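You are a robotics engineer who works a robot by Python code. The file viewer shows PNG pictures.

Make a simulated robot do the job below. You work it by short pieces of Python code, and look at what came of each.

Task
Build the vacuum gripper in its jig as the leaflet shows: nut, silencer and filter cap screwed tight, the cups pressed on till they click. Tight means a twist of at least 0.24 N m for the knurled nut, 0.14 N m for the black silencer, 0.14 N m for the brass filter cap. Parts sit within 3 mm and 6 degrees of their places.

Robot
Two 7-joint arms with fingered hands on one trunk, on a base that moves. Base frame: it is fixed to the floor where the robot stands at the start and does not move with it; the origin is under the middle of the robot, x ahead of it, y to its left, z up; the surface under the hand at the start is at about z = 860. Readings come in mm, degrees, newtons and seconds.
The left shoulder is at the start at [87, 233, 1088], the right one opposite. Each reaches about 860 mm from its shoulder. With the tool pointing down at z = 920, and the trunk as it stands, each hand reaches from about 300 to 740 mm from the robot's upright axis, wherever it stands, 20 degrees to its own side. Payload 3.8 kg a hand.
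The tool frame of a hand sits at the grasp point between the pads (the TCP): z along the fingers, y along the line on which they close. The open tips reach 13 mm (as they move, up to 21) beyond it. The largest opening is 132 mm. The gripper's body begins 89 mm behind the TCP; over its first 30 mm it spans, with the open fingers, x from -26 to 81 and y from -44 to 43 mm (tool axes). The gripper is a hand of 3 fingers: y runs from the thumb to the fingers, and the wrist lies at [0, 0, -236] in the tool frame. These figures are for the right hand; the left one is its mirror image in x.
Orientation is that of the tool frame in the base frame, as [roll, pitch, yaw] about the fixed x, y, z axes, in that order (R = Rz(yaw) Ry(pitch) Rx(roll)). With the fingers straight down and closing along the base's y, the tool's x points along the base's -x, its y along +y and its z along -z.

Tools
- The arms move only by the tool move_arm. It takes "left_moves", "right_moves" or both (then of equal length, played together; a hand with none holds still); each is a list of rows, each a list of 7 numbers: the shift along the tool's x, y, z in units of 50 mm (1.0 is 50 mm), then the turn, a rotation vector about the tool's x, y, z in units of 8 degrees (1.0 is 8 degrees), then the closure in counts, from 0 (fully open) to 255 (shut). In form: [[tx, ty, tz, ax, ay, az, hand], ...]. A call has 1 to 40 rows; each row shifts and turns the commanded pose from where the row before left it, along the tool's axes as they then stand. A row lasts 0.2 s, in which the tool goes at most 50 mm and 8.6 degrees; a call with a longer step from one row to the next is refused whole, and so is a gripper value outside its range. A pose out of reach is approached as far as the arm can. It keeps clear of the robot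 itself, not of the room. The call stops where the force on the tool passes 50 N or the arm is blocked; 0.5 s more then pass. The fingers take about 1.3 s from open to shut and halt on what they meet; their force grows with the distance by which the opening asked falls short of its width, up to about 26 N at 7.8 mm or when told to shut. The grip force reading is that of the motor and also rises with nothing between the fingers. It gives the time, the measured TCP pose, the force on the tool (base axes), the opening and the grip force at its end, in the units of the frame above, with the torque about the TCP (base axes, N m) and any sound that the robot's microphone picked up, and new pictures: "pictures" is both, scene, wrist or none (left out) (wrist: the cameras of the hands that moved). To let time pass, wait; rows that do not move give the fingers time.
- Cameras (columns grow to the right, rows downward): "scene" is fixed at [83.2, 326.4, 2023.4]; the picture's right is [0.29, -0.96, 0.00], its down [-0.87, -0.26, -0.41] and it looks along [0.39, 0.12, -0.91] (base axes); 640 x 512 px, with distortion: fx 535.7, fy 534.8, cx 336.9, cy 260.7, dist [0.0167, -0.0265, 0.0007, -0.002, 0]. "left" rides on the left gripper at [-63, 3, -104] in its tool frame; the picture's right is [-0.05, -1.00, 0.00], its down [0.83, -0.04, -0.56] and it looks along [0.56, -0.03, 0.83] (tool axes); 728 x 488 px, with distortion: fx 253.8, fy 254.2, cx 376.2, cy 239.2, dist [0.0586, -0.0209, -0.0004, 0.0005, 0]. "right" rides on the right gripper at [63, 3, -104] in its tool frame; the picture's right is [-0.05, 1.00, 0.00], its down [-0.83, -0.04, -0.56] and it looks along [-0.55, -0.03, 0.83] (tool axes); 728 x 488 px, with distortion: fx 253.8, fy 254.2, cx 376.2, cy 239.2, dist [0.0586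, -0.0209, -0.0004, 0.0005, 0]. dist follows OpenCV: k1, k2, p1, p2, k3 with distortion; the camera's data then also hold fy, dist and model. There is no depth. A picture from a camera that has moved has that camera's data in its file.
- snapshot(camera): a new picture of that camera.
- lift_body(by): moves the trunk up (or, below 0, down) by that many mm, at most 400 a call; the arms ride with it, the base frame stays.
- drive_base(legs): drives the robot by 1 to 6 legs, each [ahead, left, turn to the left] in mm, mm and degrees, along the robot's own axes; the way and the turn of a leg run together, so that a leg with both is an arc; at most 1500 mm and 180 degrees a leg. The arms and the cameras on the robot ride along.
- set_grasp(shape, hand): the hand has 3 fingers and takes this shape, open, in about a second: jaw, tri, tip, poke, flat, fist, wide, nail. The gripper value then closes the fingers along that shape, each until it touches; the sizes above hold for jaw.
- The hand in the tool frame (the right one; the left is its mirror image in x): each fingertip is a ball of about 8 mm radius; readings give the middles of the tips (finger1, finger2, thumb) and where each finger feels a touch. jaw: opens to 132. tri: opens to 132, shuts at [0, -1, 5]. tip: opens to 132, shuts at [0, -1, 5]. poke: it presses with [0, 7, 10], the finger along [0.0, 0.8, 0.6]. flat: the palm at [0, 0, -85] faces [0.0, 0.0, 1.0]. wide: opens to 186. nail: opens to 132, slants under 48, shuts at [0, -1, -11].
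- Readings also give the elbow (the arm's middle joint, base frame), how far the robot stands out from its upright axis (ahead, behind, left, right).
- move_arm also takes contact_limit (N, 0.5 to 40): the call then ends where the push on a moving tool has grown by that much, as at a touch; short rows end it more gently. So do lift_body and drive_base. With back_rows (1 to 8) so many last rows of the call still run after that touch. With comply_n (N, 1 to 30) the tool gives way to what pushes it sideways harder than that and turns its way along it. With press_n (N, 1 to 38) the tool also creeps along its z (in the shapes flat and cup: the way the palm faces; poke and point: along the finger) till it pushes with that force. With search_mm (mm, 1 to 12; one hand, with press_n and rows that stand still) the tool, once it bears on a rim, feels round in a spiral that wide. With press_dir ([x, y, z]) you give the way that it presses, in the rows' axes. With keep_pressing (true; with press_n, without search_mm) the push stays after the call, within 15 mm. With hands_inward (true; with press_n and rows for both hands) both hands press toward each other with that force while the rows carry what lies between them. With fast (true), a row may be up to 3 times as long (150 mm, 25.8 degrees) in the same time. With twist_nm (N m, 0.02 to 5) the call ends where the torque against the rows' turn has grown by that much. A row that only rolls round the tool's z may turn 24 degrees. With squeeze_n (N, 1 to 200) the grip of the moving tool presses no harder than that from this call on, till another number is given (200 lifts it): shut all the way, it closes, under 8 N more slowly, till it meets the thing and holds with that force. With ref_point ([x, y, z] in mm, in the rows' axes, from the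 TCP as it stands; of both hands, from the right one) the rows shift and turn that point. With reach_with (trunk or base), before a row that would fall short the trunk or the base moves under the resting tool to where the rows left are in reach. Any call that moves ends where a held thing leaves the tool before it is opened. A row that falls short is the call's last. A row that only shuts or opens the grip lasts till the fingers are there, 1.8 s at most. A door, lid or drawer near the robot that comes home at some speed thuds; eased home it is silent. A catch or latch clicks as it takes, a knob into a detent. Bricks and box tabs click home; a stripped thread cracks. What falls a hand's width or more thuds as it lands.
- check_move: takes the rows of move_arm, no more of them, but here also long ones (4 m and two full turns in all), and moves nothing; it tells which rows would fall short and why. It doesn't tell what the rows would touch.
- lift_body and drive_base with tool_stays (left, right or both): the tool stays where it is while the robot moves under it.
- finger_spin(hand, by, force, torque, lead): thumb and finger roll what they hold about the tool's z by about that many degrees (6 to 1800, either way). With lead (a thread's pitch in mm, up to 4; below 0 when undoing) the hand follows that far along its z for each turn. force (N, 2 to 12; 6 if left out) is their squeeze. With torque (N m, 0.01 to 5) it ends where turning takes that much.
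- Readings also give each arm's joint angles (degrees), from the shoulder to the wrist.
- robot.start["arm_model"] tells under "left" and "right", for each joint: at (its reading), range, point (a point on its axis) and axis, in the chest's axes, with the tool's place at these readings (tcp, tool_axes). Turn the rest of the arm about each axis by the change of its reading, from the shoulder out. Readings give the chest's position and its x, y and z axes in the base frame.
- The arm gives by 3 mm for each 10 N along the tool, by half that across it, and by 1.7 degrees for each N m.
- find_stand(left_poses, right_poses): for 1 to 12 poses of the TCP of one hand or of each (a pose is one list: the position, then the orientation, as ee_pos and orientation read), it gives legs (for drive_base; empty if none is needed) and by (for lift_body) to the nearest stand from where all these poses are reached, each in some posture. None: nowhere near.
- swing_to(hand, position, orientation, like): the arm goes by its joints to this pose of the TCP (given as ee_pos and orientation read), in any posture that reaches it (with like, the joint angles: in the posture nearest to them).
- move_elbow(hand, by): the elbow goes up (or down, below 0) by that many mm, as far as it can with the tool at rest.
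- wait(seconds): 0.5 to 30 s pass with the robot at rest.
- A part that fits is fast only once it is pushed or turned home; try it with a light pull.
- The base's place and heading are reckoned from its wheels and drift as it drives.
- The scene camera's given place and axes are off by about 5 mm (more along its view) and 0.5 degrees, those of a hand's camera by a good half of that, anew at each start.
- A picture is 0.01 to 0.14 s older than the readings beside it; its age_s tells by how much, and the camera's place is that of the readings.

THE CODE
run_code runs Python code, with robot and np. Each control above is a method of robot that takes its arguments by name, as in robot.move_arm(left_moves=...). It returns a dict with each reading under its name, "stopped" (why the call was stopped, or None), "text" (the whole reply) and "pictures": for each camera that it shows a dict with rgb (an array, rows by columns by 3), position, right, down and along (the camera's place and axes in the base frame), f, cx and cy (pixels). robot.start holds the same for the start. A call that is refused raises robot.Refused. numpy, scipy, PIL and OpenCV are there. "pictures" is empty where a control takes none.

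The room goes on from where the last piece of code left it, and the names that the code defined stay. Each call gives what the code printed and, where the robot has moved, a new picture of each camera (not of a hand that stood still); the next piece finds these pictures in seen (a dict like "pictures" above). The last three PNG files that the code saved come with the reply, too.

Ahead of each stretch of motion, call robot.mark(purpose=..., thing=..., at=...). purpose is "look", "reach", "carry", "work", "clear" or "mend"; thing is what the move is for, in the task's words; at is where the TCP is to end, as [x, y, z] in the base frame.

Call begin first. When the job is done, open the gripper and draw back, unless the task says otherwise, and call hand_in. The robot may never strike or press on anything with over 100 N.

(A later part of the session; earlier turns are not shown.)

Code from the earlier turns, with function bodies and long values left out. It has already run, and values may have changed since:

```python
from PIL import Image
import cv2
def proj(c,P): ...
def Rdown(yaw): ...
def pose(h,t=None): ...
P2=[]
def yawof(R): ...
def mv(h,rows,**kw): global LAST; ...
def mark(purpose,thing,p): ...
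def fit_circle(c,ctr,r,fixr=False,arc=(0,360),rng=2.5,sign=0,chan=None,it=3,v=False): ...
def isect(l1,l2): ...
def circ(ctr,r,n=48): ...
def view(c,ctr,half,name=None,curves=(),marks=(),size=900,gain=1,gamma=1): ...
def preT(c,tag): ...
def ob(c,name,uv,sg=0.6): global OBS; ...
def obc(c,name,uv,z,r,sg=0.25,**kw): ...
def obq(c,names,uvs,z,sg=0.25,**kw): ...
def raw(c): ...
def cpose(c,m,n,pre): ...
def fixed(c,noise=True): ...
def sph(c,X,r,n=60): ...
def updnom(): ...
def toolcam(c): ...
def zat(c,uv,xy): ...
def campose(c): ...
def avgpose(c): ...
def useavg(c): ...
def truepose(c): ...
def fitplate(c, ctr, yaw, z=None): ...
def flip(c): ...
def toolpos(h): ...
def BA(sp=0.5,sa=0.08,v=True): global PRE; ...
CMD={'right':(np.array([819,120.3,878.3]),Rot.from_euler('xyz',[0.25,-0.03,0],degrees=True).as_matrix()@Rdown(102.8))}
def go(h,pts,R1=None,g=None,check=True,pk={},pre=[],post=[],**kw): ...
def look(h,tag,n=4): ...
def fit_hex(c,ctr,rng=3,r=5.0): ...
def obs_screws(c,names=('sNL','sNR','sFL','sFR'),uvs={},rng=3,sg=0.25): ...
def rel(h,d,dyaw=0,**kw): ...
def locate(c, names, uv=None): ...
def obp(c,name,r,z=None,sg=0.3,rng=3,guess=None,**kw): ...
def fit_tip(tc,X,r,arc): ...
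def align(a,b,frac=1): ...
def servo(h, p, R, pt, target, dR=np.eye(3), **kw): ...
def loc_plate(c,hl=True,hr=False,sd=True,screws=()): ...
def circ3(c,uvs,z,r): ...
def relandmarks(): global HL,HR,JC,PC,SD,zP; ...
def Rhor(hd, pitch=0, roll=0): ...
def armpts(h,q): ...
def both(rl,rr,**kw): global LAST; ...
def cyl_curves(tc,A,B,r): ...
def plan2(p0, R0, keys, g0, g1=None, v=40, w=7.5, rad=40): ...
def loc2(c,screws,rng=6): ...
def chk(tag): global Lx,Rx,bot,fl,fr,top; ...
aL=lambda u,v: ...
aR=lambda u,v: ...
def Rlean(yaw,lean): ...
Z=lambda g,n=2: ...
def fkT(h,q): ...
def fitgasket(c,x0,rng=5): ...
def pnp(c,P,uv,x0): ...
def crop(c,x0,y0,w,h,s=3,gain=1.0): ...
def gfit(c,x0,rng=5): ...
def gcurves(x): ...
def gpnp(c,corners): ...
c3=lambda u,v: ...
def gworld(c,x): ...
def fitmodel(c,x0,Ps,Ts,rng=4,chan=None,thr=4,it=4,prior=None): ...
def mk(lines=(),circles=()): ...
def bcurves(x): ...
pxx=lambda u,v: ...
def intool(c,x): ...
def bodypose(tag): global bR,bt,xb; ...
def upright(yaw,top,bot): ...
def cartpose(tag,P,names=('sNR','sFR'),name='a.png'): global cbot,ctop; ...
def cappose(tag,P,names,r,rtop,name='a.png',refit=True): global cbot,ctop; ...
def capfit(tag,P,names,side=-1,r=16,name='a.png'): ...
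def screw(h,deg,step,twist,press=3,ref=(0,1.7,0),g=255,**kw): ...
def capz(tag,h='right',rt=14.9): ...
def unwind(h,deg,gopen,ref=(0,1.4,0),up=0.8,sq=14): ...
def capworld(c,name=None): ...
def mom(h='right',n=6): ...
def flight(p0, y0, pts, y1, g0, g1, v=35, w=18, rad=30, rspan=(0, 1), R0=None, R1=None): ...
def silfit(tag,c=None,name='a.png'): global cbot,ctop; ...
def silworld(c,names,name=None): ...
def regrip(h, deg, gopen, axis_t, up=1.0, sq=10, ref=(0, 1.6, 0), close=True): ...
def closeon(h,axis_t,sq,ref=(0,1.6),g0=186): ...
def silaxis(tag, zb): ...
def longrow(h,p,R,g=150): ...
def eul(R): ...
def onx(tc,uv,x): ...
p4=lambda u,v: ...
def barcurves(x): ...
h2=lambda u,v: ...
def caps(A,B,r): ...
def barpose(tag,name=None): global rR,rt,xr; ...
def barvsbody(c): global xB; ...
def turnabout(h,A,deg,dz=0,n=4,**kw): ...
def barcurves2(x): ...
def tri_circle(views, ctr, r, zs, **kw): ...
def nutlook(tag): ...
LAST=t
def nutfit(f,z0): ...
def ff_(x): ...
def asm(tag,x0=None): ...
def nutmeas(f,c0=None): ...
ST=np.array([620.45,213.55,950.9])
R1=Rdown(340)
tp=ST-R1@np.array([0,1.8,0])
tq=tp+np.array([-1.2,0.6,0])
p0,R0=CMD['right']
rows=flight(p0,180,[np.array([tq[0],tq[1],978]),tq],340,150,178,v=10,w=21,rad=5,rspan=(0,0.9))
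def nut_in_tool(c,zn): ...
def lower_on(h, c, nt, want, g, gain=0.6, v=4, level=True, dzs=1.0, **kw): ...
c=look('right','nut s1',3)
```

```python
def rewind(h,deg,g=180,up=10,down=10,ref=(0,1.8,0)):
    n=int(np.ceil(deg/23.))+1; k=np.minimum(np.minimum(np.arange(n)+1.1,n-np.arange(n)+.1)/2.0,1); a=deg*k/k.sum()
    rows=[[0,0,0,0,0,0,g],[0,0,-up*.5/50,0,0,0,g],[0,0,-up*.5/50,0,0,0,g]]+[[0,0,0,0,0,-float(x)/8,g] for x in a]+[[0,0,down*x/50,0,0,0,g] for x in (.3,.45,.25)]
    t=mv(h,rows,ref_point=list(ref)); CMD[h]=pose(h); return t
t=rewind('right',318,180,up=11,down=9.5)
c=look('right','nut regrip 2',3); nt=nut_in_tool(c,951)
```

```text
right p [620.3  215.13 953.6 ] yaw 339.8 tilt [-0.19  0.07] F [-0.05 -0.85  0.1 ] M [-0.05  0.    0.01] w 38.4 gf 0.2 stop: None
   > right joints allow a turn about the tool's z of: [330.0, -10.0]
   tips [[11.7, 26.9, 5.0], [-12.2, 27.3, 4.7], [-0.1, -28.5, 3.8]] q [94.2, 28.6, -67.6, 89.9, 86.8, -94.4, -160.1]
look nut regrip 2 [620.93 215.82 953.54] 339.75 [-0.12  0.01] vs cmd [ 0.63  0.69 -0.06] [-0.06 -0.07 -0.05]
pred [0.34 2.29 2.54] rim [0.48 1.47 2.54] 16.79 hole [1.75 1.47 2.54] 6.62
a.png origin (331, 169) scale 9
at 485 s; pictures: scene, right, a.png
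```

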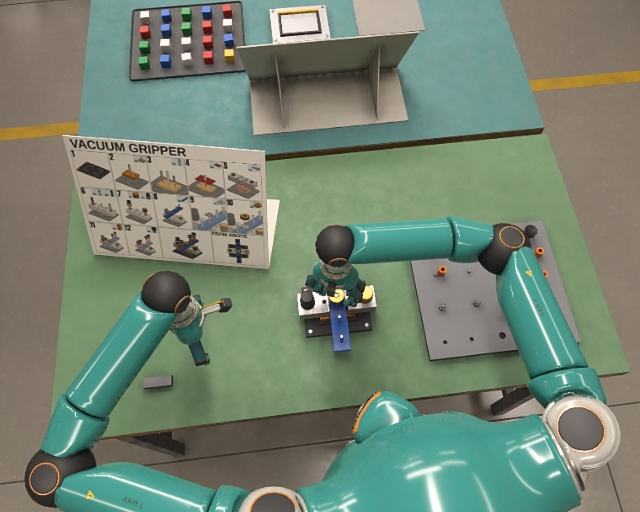

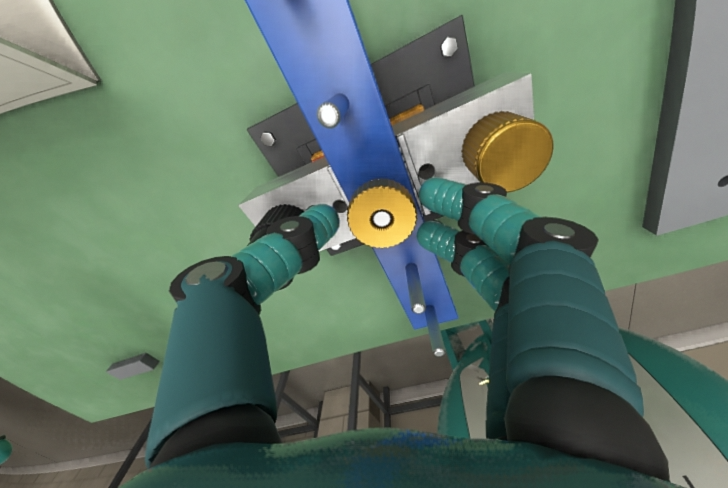

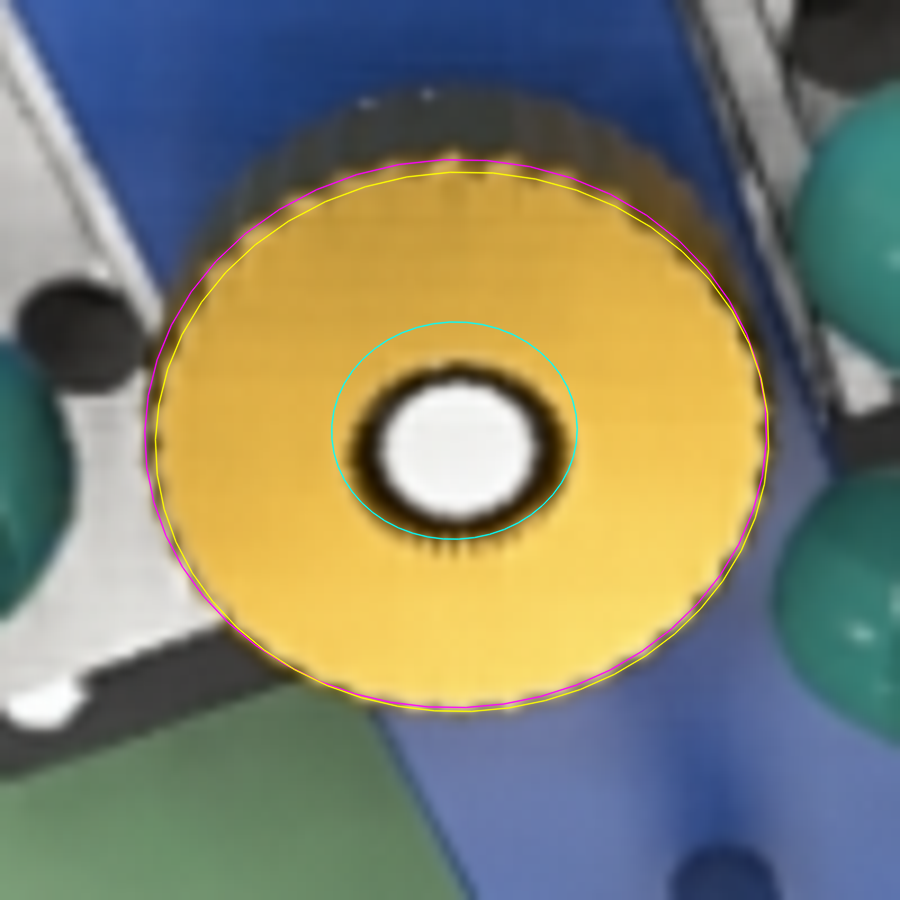

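```python
t=mv('right',[[0.15/50,-0.2/50,1.3/50,0,0,0,190]]+[[0,0,0,0,0,0,g] for g in (200,215,255,255)],squeeze_n=8); CMD['right']=pose('right')
t=screw('right',318,12,0.1,press=2.5,ref=(0,1.8,0))
c=look('right','nut s2',3)
view(flip(toolcam(c)),[0,-1.8,0],50,'a.png',size=900)
```

```text
right p [620.7  214.07 952.4 ] yaw 339.7 tilt [-0.19  0.07] F [0.15 0.59 0.  ] M [ 0.01 -0.03 -0.02] w 30.4 gf 8.2 stop: None
   > right_touch: [[8.5, 14.3, 4.0], [-7.9, 15.5, 4.1], [-1.3, -14.6, 2.3]]
   > right joints allow a turn about the tool's z of: [330.0, -10.0]
   tips [[12.3, 20.8, 3.6], [-12.1, 21.9, 4.2], [-0.3, -21.9, 3.1]] q [94.0, 28.6, -67.6, 90.0, 86.7, -94.3, -160.1]
right p [619.86 214.89 950.6 ] yaw 21.7 tilt [0.11 0.26] F [1.33 1.49 0.6 ] M [0.01 0.04 0.03] w 28.1 gf 8.4 stop: None
   > right_touch: [[8.9, 16.3, 4.0], [-8.8, 16.4, 5.2], [-0.8, -15.5, 3.4]]
   > right joints allow a turn about the tool's z of: [20.0, -330.0]
   tips [[12.3, 20.8, 3.6], [-10.7, 20.0, 5.3], [0.1, -21.6, 4.0]] q [80.3, 19.7, -47.8, 90.2, 69.1, -111.7, 154.4]
turned 318.0 (q7 314.5) sank 1.80 ['right_moment: [-0.01, 0.04, 0.03]']
look nut s2 [619.21 214.87 950.69] 21.71 [0.15 0.22] vs cmd [-0.66 -0.02  0.09] [-0.04 -0.04  0.01]
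a.png origin (332, 172) scale 9
at 493 s; pictures: scene, right, a.png
```

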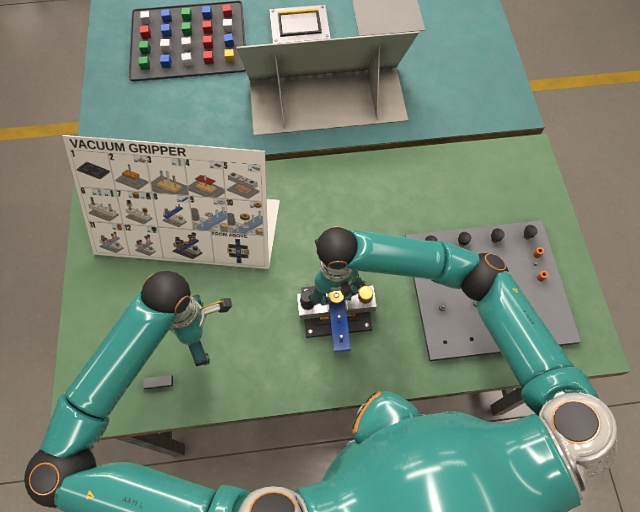

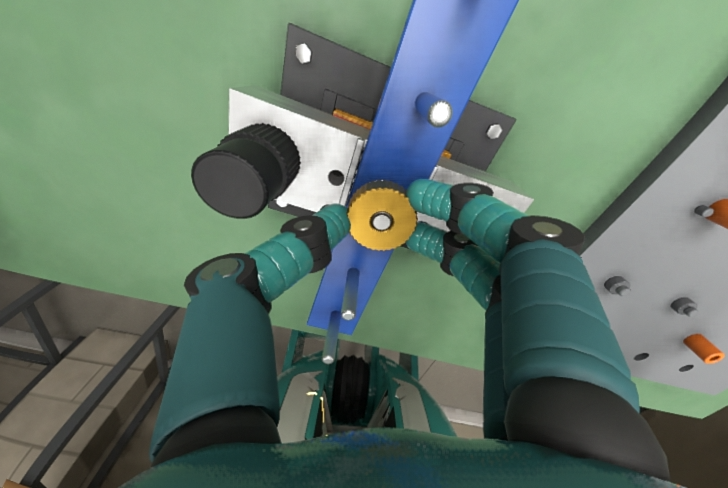

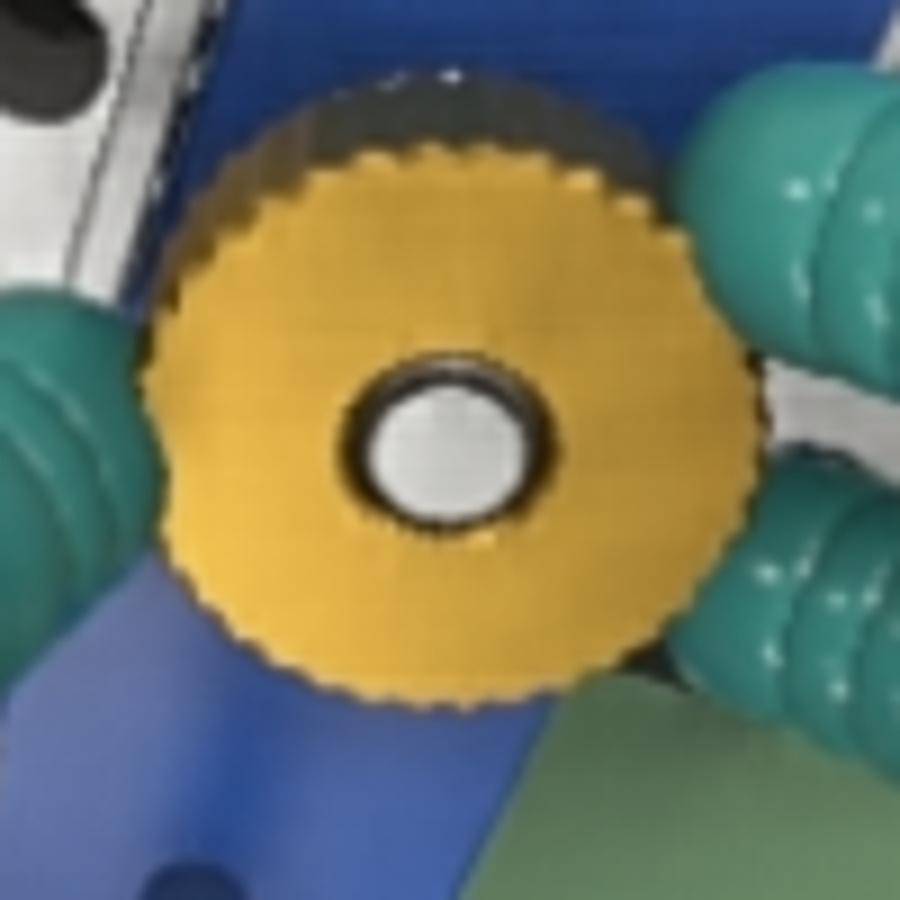

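```python
t=rewind('right',318,180,up=12,down=12.5)
c=look('right','nut regrip 3',3); nt=nut_in_tool(c,949.5)
```

```text
right p [620.71 213.85 950.2 ] yaw 339.9 tilt [0.07 0.19] F [ 0.09 -0.04 -0.2 ] M [-0.02 -0.02  0.04] w 38.5 gf 0.1 stop: None
   > right joints allow a turn about the tool's z of: [330.0, -10.0]
   tips [[11.7, 26.6, 6.3], [-11.7, 27.1, 4.7], [0.2, -28.0, 3.2]] q [93.8, 28.8, -67.9, 90.3, 86.3, -93.9, -160.2]
look nut regrip 3 [620.33 213.95 949.72] 339.87 [0.05 0.12] vs cmd [-0.38  0.1  -0.48] [-0.06  0.02 -0.03]
pred [0.25 0.33 0.22] rim [-0.44  0.46  0.22] 16.85 hole [0.09 0.54 0.22] 6.23
a.png origin (329, 173) scale 9
at 498 s; pictures: scene, right, a.png
```

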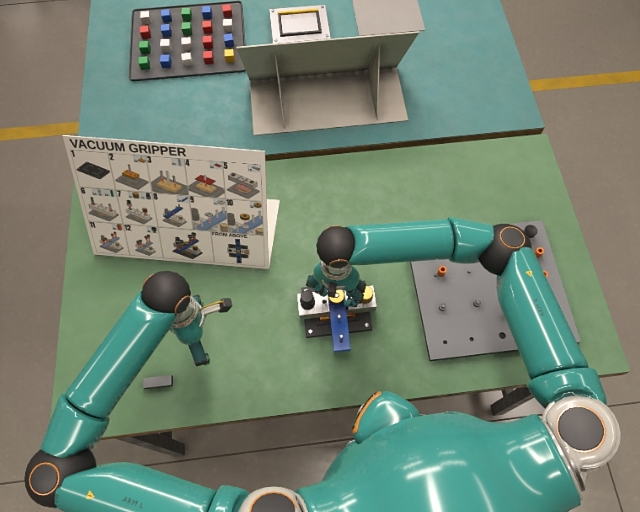

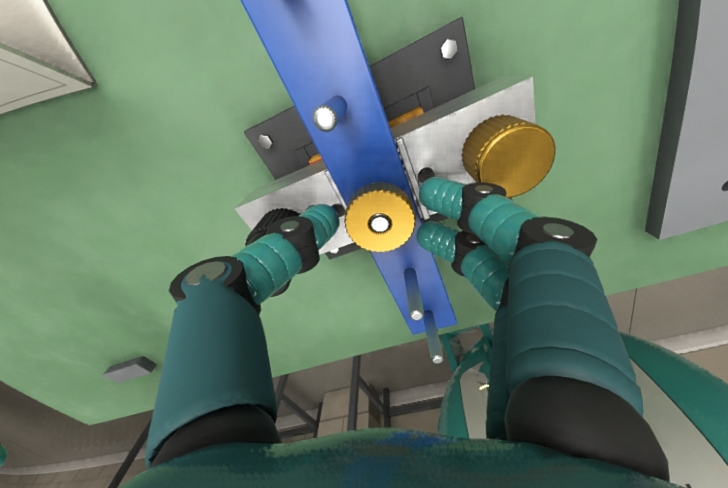

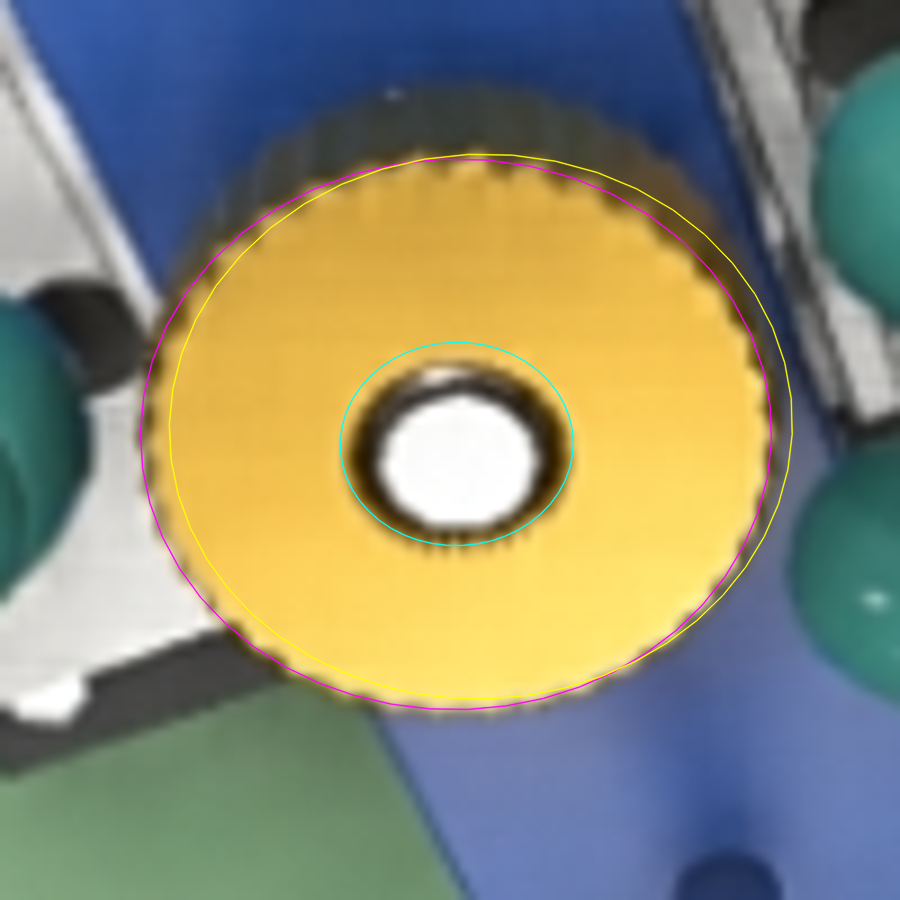

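```python
t=mv('right',[[-0.2/50,-0.75/50,0.2/50,0,0,0,190]]+[[0,0,0,0,0,0,g] for g in (200,215,255,255)],squeeze_n=12); CMD['right']=pose('right')
t=screw('right',318,9,0.1,press=2.0,ref=(0,1.8,0))
c=look('right','nut s3',3)
view(flip(toolcam(c)),[0,-1.8,0],50,'a.png',size=900)
```

```text
right p [620.97 214.17 949.5 ] yaw 339.9 tilt [0.1  0.28] F [ 0.32 -0.26 -0.3 ] M [-0.03 -0.01  0.04] w 27.9 gf 11.2 stop: None
   > right_touch: [[8.2, 17.6, 5.6], [-9.3, 15.7, 4.4], [0.7, -14.9, 2.6]]
   > right joints allow a turn about the tool's z of: [330.0, -10.0]
   tips [[12.2, 22.1, 5.5], [-12.0, 21.8, 4.5], [-0.6, -21.3, 3.3]] q [93.8, 28.5, -68.0, 89.8, 86.2, -93.8, -160.3]
right p [618.7  214.75 945.2 ] yaw 21.7 tilt [0.28 0.11] F [1.44 1.   2.1 ] M [0.   0.   0.06] w 26.8 gf 11.2 stop: None
   > right_touch: [[7.6, 15.7, 4.5], [-9.9, 16.9, 3.7], [1.0, -14.7, 2.7]]
   > right joints allow a turn about the tool's z of: [20.0, -330.0]
   tips [[11.7, 19.5, 3.9], [-12.5, 20.0, 4.1], [0.1, -19.2, 2.6]] q [79.5, 18.9, -47.4, 89.9, 67.6, -112.2, 153.9]
turned 318.2 (q7 314.2) sank 4.30 ['right_moment: [0.0, 0.0, 0.06]']
look nut s3 [618.72 215.83 945.91] 21.69 [0.32 0.12] vs cmd [0.01 1.08 0.71] [ 0.01 -0.05 -0.01]
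a.png origin (332, 172) scale 9
at 507 s; pictures: scene, right, a.png
```

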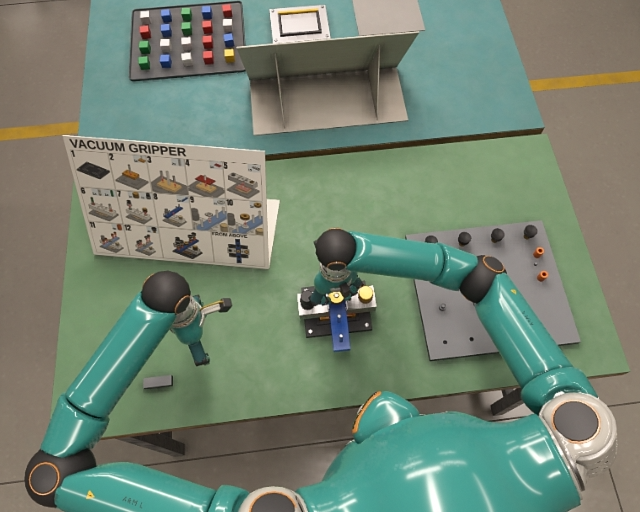

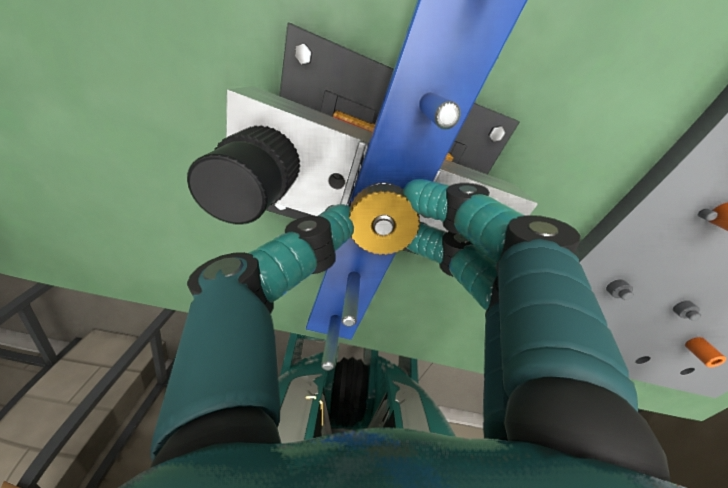

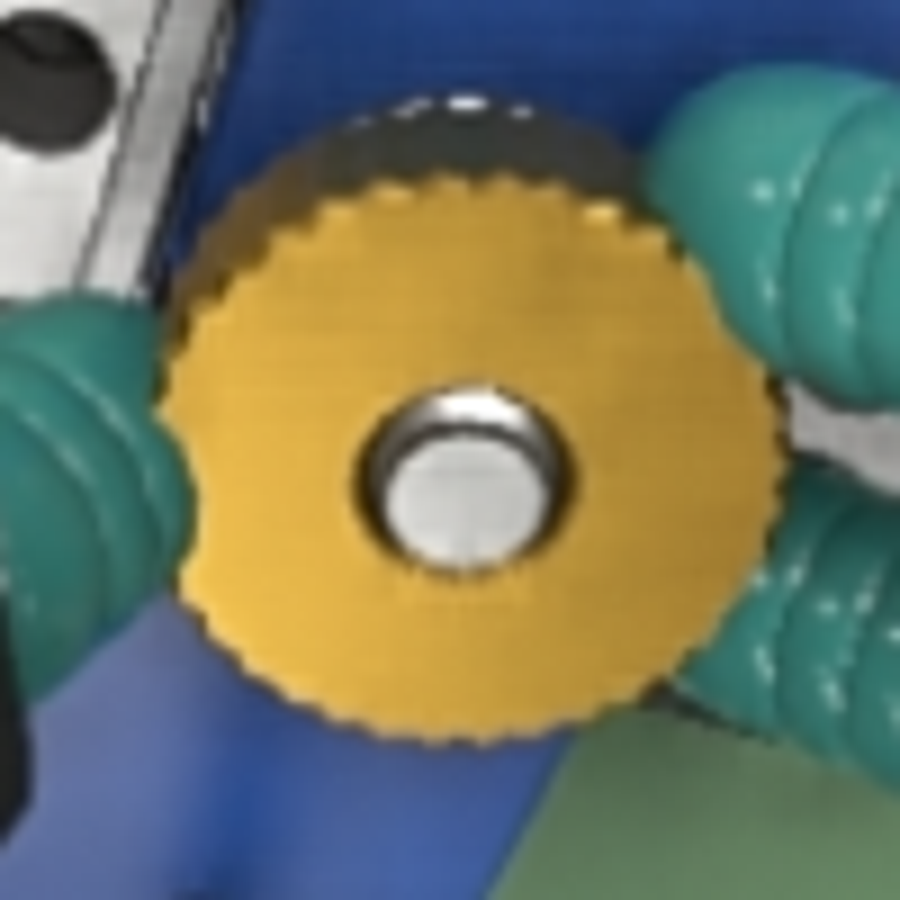

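```python
t=rewind('right',203,182,up=16,down=14)
c=look('right','nut regrip 4',3); nt=nut_in_tool(c,948)
```

```text
right p [620.73 213.4  948.9 ] yaw 224.7 tilt [0.07 0.07] F [ 0.32 -0.26  0.1 ] M [-0.02  0.04  0.01] w 37.8 gf 0.2 stop: None
   > right joints allow a turn about the tool's z of: [220.0, -120.0]
   tips [[12.5, 26.9, 5.9], [-12.4, 26.9, 6.6], [0.7, -28.1, 4.2]] q [92.3, 28.2, -65.9, 90.4, 84.6, -95.6, -45.0]
look nut regrip 4 [620.63 214.12 948.55] 224.66 [0.04 0.06] vs cmd [-0.09  0.72 -0.35] [-0.01  0.03 -0.04]
pred [ 0.53 -0.28  0.55] rim [-0.08  0.58  0.55] 17.02 hole [1.27 0.58 0.55] 6.55
a.png origin (329, 172) scale 9
at 512 s; pictures: scene, right, a.png
```

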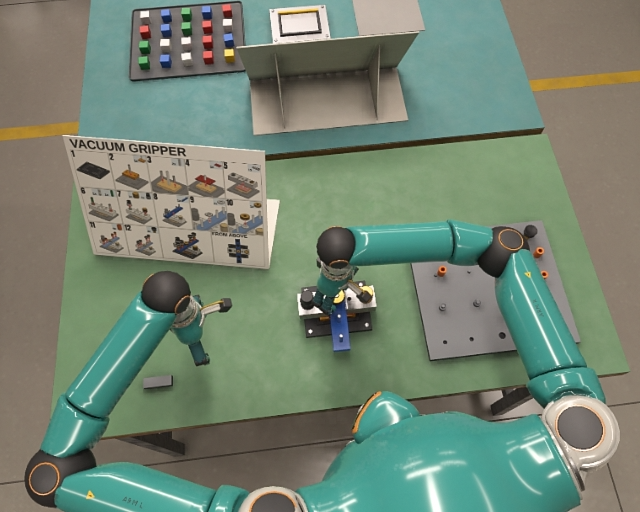

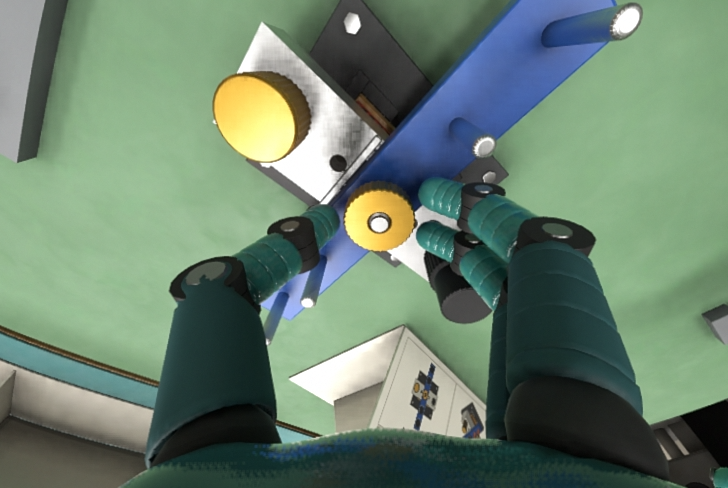

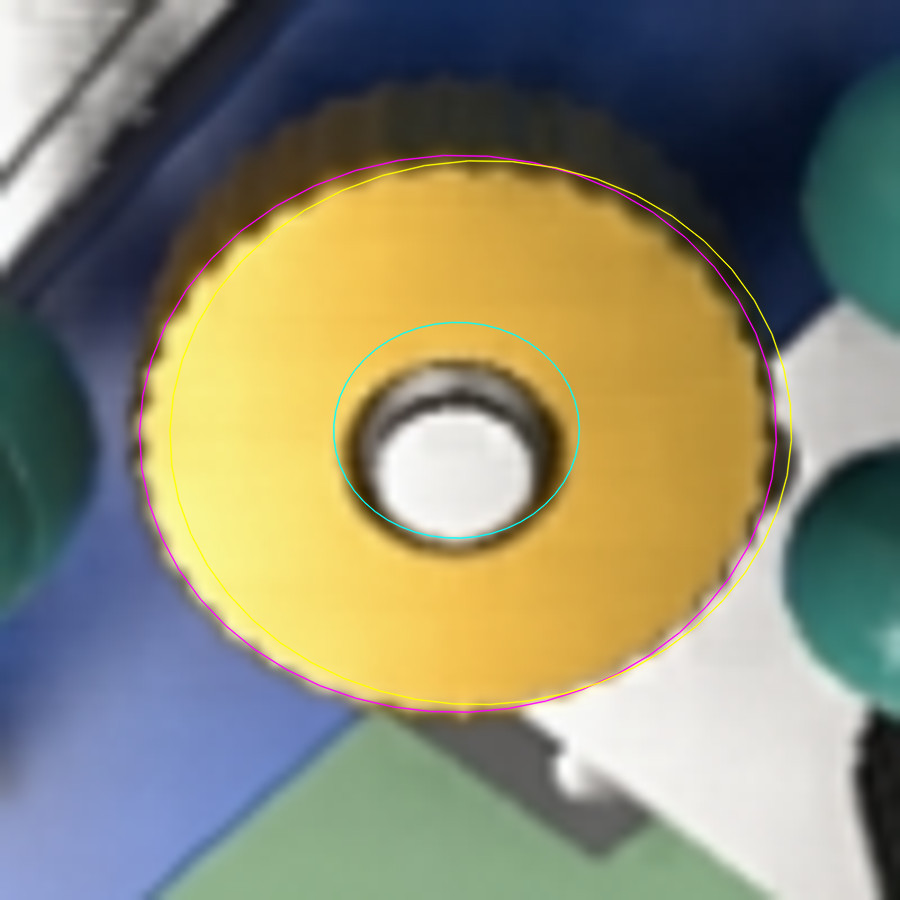

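```python
t=mv('right',[[-0.1/50,-0.7/50,1.0/50,0,0,0,190]]+[[0,0,0,0,0,0,g] for g in (200,215,255,255)],squeeze_n=22); CMD['right']=pose('right')
t=screw('right',195,5,0.18,press=0,ref=(0,1.8,0))
c=look('right','nut s4',3)
view(flip(toolcam(c)),[0,-1.8,0],50,'a.png',size=900)
```

```text
right p [621.18 212.21 948.3 ] yaw 224.6 tilt [0.07 0.21] F [-0.81 -1.06 -0.2 ] M [-0.    0.04 -0.02] w 29.2 gf 15.5 stop: None
   > right_touch: [[7.6, 16.3, 3.8], [-9.9, 16.1, 5.2], [-0.9, -16.2, 3.6]]
   > right joints allow a turn about the tool's z of: [220.0, -120.0]
   tips [[12.5, 19.8, 3.5], [-11.5, 20.8, 5.6], [0.0, -22.4, 3.2]] q [92.1, 28.4, -65.9, 90.7, 84.6, -95.6, -44.9]
right p [620.52 216.35 947.1 ] yaw 29.6 tilt [ 0.36 -0.03] F [ 3.25 -0.58  0.6 ] M [-0.05 -0.04  0.04] w 23.9 gf 22.2 stop: None
   > right_touch: [[9.0, 14.5, 4.0], [-9.0, 17.3, 5.0], [-1.1, -15.4, 3.3]]
   > right joints allow a turn about the tool's z of: [20.0, -320.0]
   tips [[12.6, 17.7, 4.2], [-12.0, 20.0, 5.5], [-0.9, -17.9, 3.8]] q [89.2, 26.2, -61.7, 90.1, 80.7, -99.4, 149.8]
turned 195.0 (q7 194.7) sank 1.20 ['right_moment: [-0.03, -0.06, 0.04]']
look nut s4 [621.23 216.07 947.28] 29.56 [0.36 0.02] vs cmd [ 0.71 -0.28  0.18] [ 0.05 -0.   -0.04]
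a.png origin (332, 172) scale 9
at 521 s; pictures: scene, right, a.png
```

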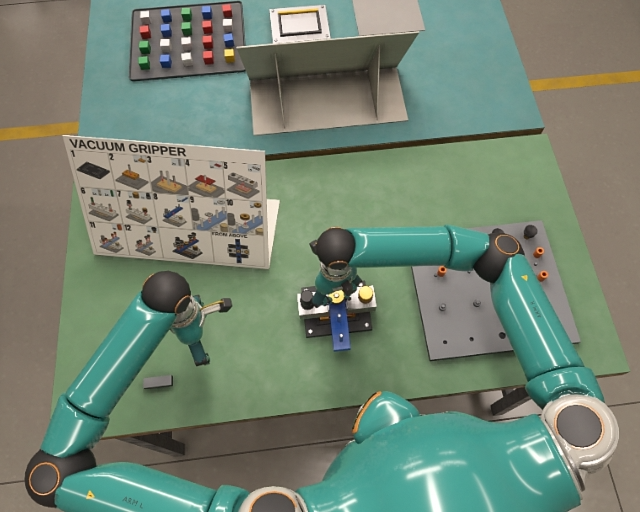

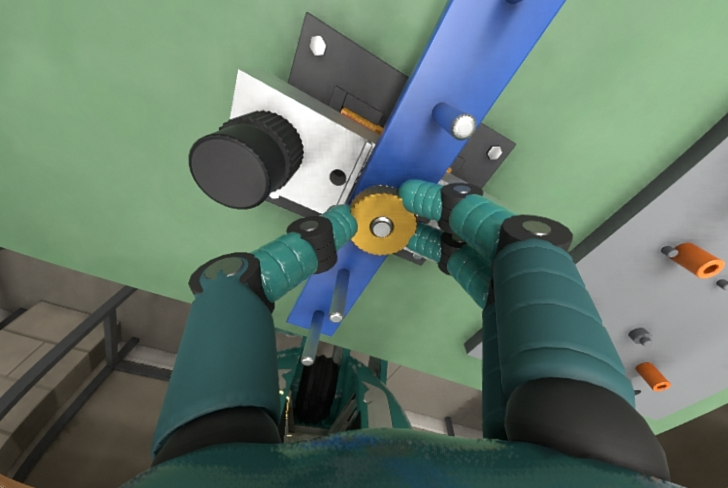

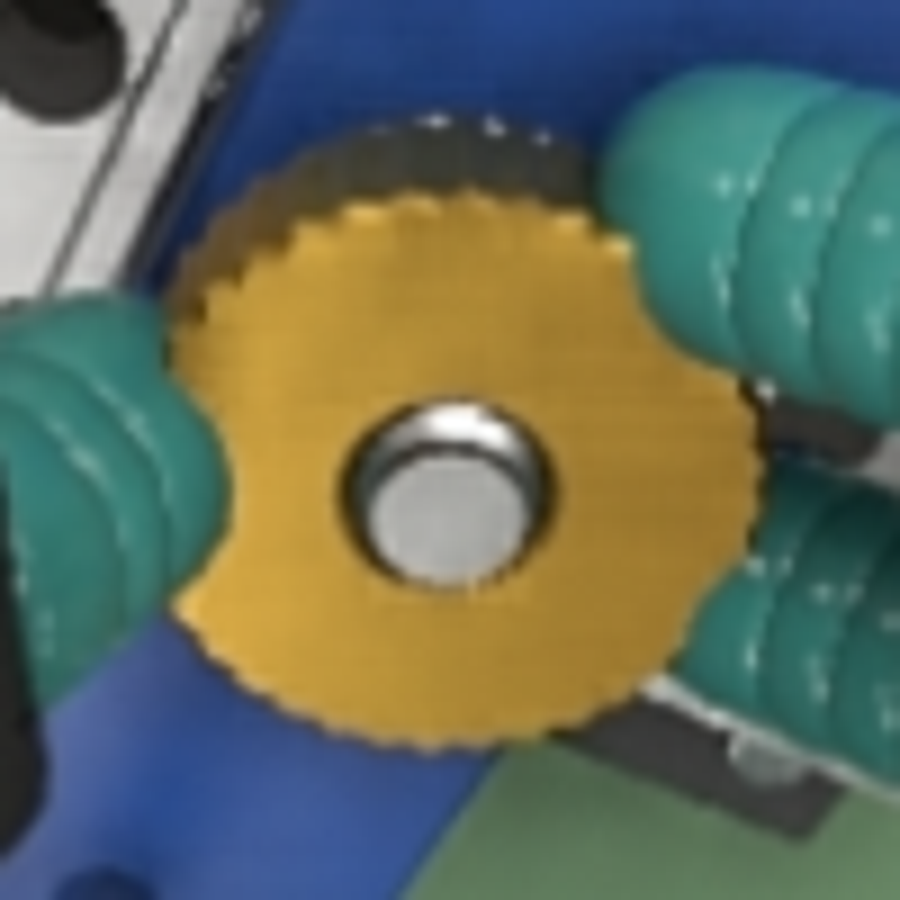

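```python
def protr(c,zg):
    tf=flip(toolcam(c)); p,R=truepose(c); zs=950.9-p[2]
    g=R.T@(ST-p)*[1,-1,-1]
    o=fit_circle(tf,g,4.1,rng=2.0,it=4,sign=0)
    # hole: near side and flanks
    h0=fit_circle(tf,[o[0][0],o[0][1],zg-p[2]],5.85,fixr=True,rng=1.2,arc=(-110,110),it=4)
    cam=tf['position']; dx=h0[0][0]-o[0][0]; dz=dx*(cam[2]-h0[0][2])/(h0[0][0]-cam[0])
    print(c['tag'],'stud',np.round(o[0],2),'%.2f %.2f'%o[1:],'hole',np.round(h0[0],2),'%.2f'%h0[2],'nut top %.2f'%(zg+dz))
    return view(tf,o[0],16,curves=[circ(o[0],o[1]),circ(h0[0],5.85)],size=320)
tags={cc['tag']:cc for cc in P2}
ims=[protr(tags[k],z) for k,z in (('nut on stud',953.5),('nut regrip 1b',953),('nut s1',951.5),('nut regrip 2',951.5),('nut s2',950),('nut regrip 3',950),('nut s3',948.5),('nut regrip 4',948.5),('nut s4',948))]
Image.fromarray(np.vstack([np.hstack(ims[i:i+3]) for i in (0,3,6)])).save('a.png')
print(LAST['text'])
```

```text
nut on stud stud [-0.3  -2.05 -1.03] 4.01 0.08 hole [-0.91 -2.02  1.57] 0.20 nut top 954.54
nut regrip 1b stud [-0.62 -1.95 -3.68] 4.10 0.05 hole [-0.62 -1.92 -1.57] 0.05 nut top 953.00
nut s1 stud [ 0.68 -1.99 -1.44] 4.10 0.04 hole [ 0.45 -1.95 -0.83] 0.13 nut top 951.92
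nut regrip 2 stud [ 0.6  -1.65 -2.64] 4.07 0.04 hole [ 0.32 -1.65 -2.04] 0.07 nut top 952.01
nut s2 stud [ 0.33 -1.5   0.21] 4.04 0.06 hole [ 0.23 -1.56 -0.69] 0.07 nut top 950.17
nut regrip 3 stud [-0.14 -0.64  1.18] 4.01 0.08 hole [-0.41 -0.61  0.28] 0.10 nut top 950.46
nut s3 stud [ 0.32 -2.34  4.98] 4.00 0.22 hole [-0.43 -2.29  2.59] 0.20 nut top 949.77
nut regrip 4 stud [ 0.35 -0.4   2.35] 4.02 0.06 hole [ 0.16 -0.41 -0.05] 0.06 nut top 948.84
nut s4 stud [-1.63 -1.41  3.63] 4.00 0.08 hole [-2.18 -1.37  0.72] 0.21 nut top 948.92
clock: 521.3
left_ee_pos: [294.8, 669.1, 1008.5]
left_orientation: [-180.0, -0.2, 124.1]
left_ft_force: [-0.1, -1.0, -1.2]
left_moment: [0.01, 0.0, -0.02]
left_gripper_width: 74.3
left_grip_force: 0.0
left_shape: jaw
left_fingertips: [[-12.3, 44.8, 4.5], [12.0, 45.0, 5.3], [0.0, -46.6, 4.0]]
left_joint angles: [65.2, 78.3, -37.2, 114.0, 94.5, -102.8, 50.9]
left_elbow: [6.3, 727.0, 1176.4]
right_ee_pos: [477.3, 451.7, 947.1]
right_orientation: [179.8, -0.3, 53.8]
right_ft_force: [3.2, 0.8, 0.6]
right_moment: [-0.03, -0.06, 0.04]
right_gripper_width: 23.9
right_grip_force: 22.2
right_shape: tip
right_fingertips: [[12.6, 17.7, 4.2], [-12.0, 20.0, 5.5], [-0.9, -17.9, 3.8]]
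right_touch: [[9.0, 14.5, 4.0], [-9.0, 17.3, 5.0], [-1.1, -15.4, 3.3]]
right_joint angles: [89.2, 26.2, -61.7, 90.1, 80.7, -99.4, 149.8]
right_elbow: [564.2, 167.0, 1140.9]
right joints allow a turn about the tool's z of: [20.0, -320.0]
trunk travel left (down, up): [-468.0, 14.0]
robot x, y, heading: [127.0, 185.0, 33.7]
stands out: [527.0, 280.0, 587.0, 324.0]
chest position: [122.7, 180.1, 1172.0]
chest axes: [[0.8156, 0.5471, -0.1882], [-0.5571, 0.8305, 0.0001], [0.1563, 0.1048, 0.9821]]
at 521 s; pictures: a.png
```

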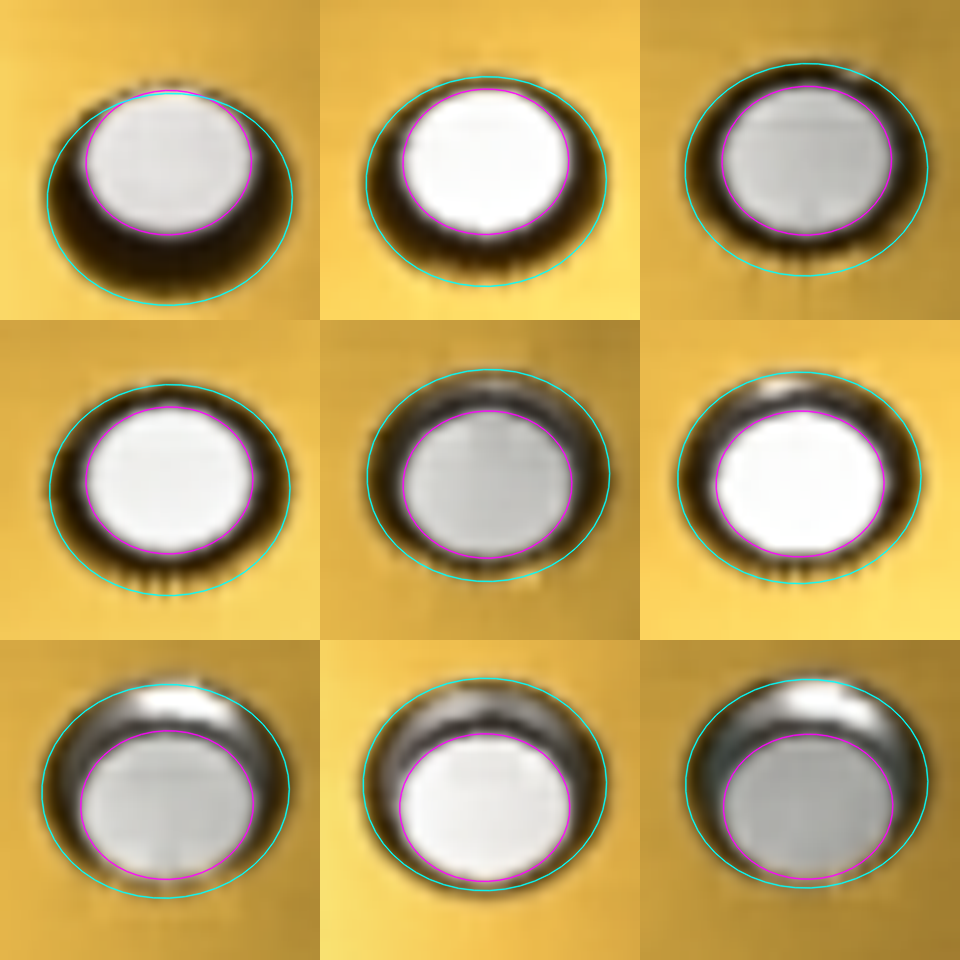

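```python
t=rewind('right',196,182,up=15,down=15.3)
c=look('right','nut regrip 5',3); nt=nut_in_tool(c,948); Image.fromarray(protr(c,948)).save('b.png')
```

```text
right p [621.9  211.12 947.  ] yaw 225.9 tilt [-0.    0.14] F [ 0.   0.  -0.7] M [ 0.01 -0.01  0.  ] w 38.7 gf 0.0 stop: None
   > right joints allow a turn about the tool's z of: [220.0, -120.0]
   tips [[12.5, 26.5, 5.3], [-12.2, 26.3, 4.6], [-0.3, -27.8, 3.4]] q [92.1, 28.4, -66.3, 90.5, 84.8, -95.2, -46.2]
look nut regrip 5 [621.04 211.83 946.72] 225.79 [-0.05  0.12] vs cmd [-0.86  0.7  -0.28] [-0.03  0.05 -0.11]
pred [-0.83  1.63 -1.28] rim [-0.16  1.5  -1.28] 16.72 hole [ 0.84  1.36 -1.28] 6.31
a.png origin (331, 174) scale 9
nut regrip 5 stud [ 0.01 -1.39  4.18] 3.94 0.10 hole [-0.22 -1.36  1.28] 0.05 nut top 948.40
at 526 s; pictures: scene, right, a.png, b.png
```

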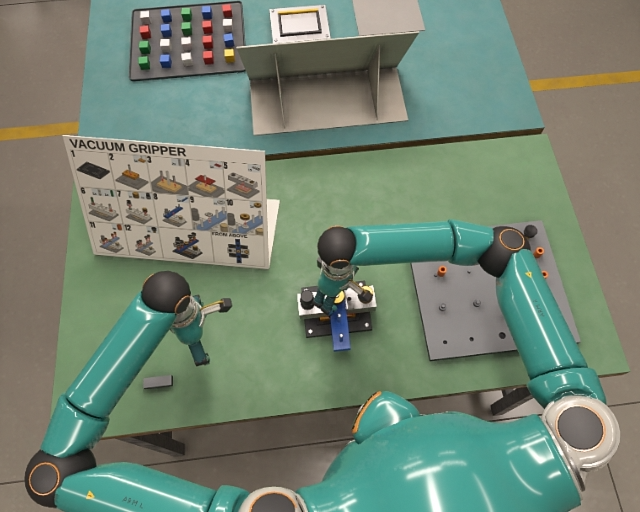

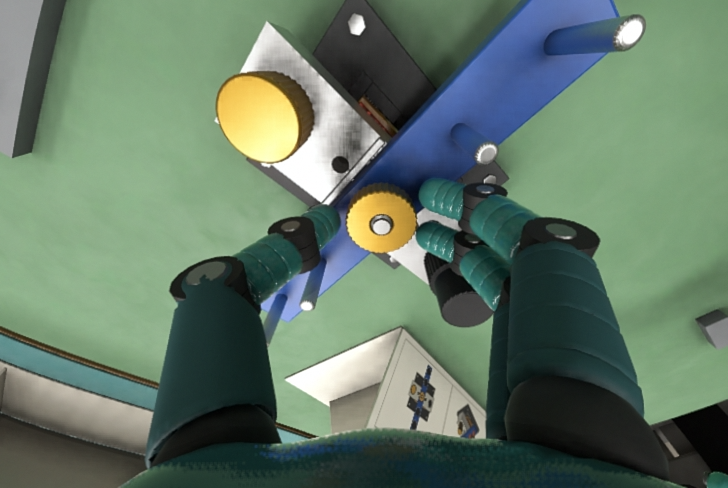

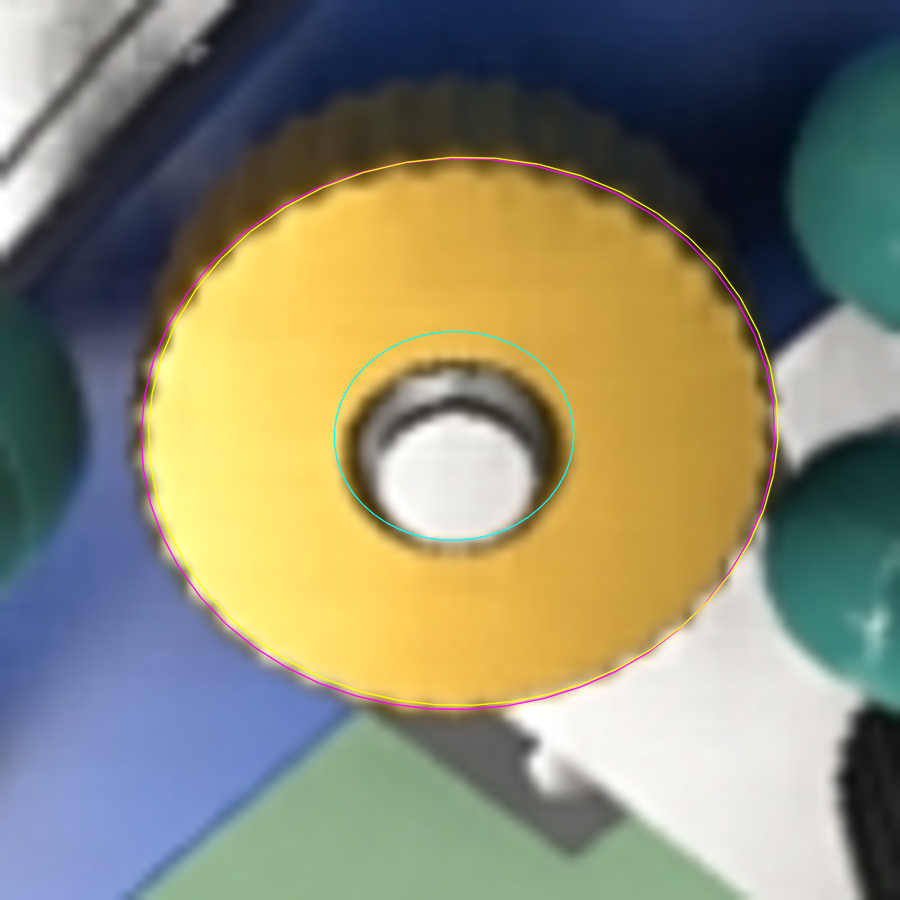

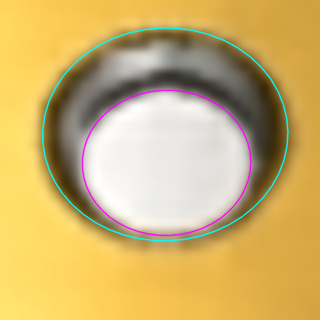

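```python
t=mv('right',[[0,-0.15/50,-0.3/50,0,0,0,190]]+[[0,0,0,0,0,0,g] for g in (200,215,255,255)],squeeze_n=18); CMD['right']=pose('right')
ca=look('right','nut t0',2)
t=screw('right',24,4,0.26,press=0,ref=(0,1.8,0))
cb=look('right','nut t1',2)
def knurl(c):
    tf=flip(toolcam(c)); p,R=truepose(c); z=948.3-p[2]
    o=fit_circle(tf,[0,-1.8,z],16.6,fixr=True,rng=3,arc=(150,215),it=3); o2=fit_circle(tf,[0,-1.8,z],5.85,fixr=True,rng=2,arc=(-110,110))
    ctr=o2[0]; a=np.radians(np.arange(-40,40,0.25)); out=[]
    for a0 in (0,np.pi):
        v=[]
        for r_ in (16.3,16.6,16.9):
            uv=proj(tf,ctr+r_*np.c_[np.cos(a+a0),np.sin(a+a0),0*a]).astype(np.float32)
            v.append(cv2.remap(c['rgb'][...,0].astype(np.float32),uv[None,:,0],uv[None,:,1],cv2.INTER_CUBIC)[0])
        v=np.mean(v,0); v=v-np.polyval(np.polyfit(a,v,4),a)
        ns=np.arange(28,50); amp=[np.sum(v*np.hanning(len(a))*np.exp(-1j*n*a)) for n in ns]; k=np.argmax(np.abs(amp))
        out.append((int(ns[k]),round(float(np.degrees(np.angle(amp[k]))/ns[k]),2)))
    return out
print(knurl(ca),knurl(cb))
Image.fromarray(np.hstack([view(flip(toolcam(q)),[0,-1.8,0],45,size=720) for q in (ca,cb)])).save('a.png')
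```

```text
right p [621.05 212.16 948.3 ] yaw 225.8 tilt [-0.07  0.21] F [-0.22 -1.22  0.1 ] M [0.02 0.02 0.01] w 28.5 gf 16.5 stop: None
   > right_touch: [[7.7, 15.7, 3.7], [-9.1, 15.8, 4.7], [-0.2, -14.0, 3.0]]
   > right joints allow a turn about the tool's z of: [220.0, -120.0]
   tips [[11.6, 21.2, 4.2], [-11.9, 21.6, 4.3], [0.5, -21.0, 2.8]] q [92.2, 28.3, -66.2, 90.1, 84.8, -95.2, -46.5]
look nut t0 [621.96 212.91 947.67] 225.73 [-0.11  0.18] vs cmd [ 0.91  0.75 -0.63] [-0.04  0.04 -0.07]
right p [622.43 211.32 948.  ] yaw 201.8 tilt [0.02 0.22] F [-0.49 -1.09  0.2 ] M [-0.    0.02  0.04] w 28.7 gf 17.9 stop: None
   > right_touch: [[8.4, 15.6, 3.9], [-9.2, 15.3, 4.7], [0.0, -15.5, 3.6]]
   > right joints allow a turn about the tool's z of: [200.0, -150.0]
   tips [[11.6, 21.2, 4.2], [-12.3, 20.9, 4.4], [0.5, -21.0, 2.8]] q [92.3, 28.6, -66.2, 90.5, 84.9, -95.2, -22.2]
turned 24.0 (q7 24.3) sank 0.30 ['right_moment: [-0.01, 0.02, 0.04]']
look nut t1 [622.46 212.25 948.28] 201.72 [-0.03  0.23] vs cmd [0.03 0.92 0.28] [ 0.01  0.05 -0.08]
[(36, 2.08), (32, 0.71)] [(36, 2.03), (37, 1.78)]
at 529 s; pictures: scene, right, a.png
```

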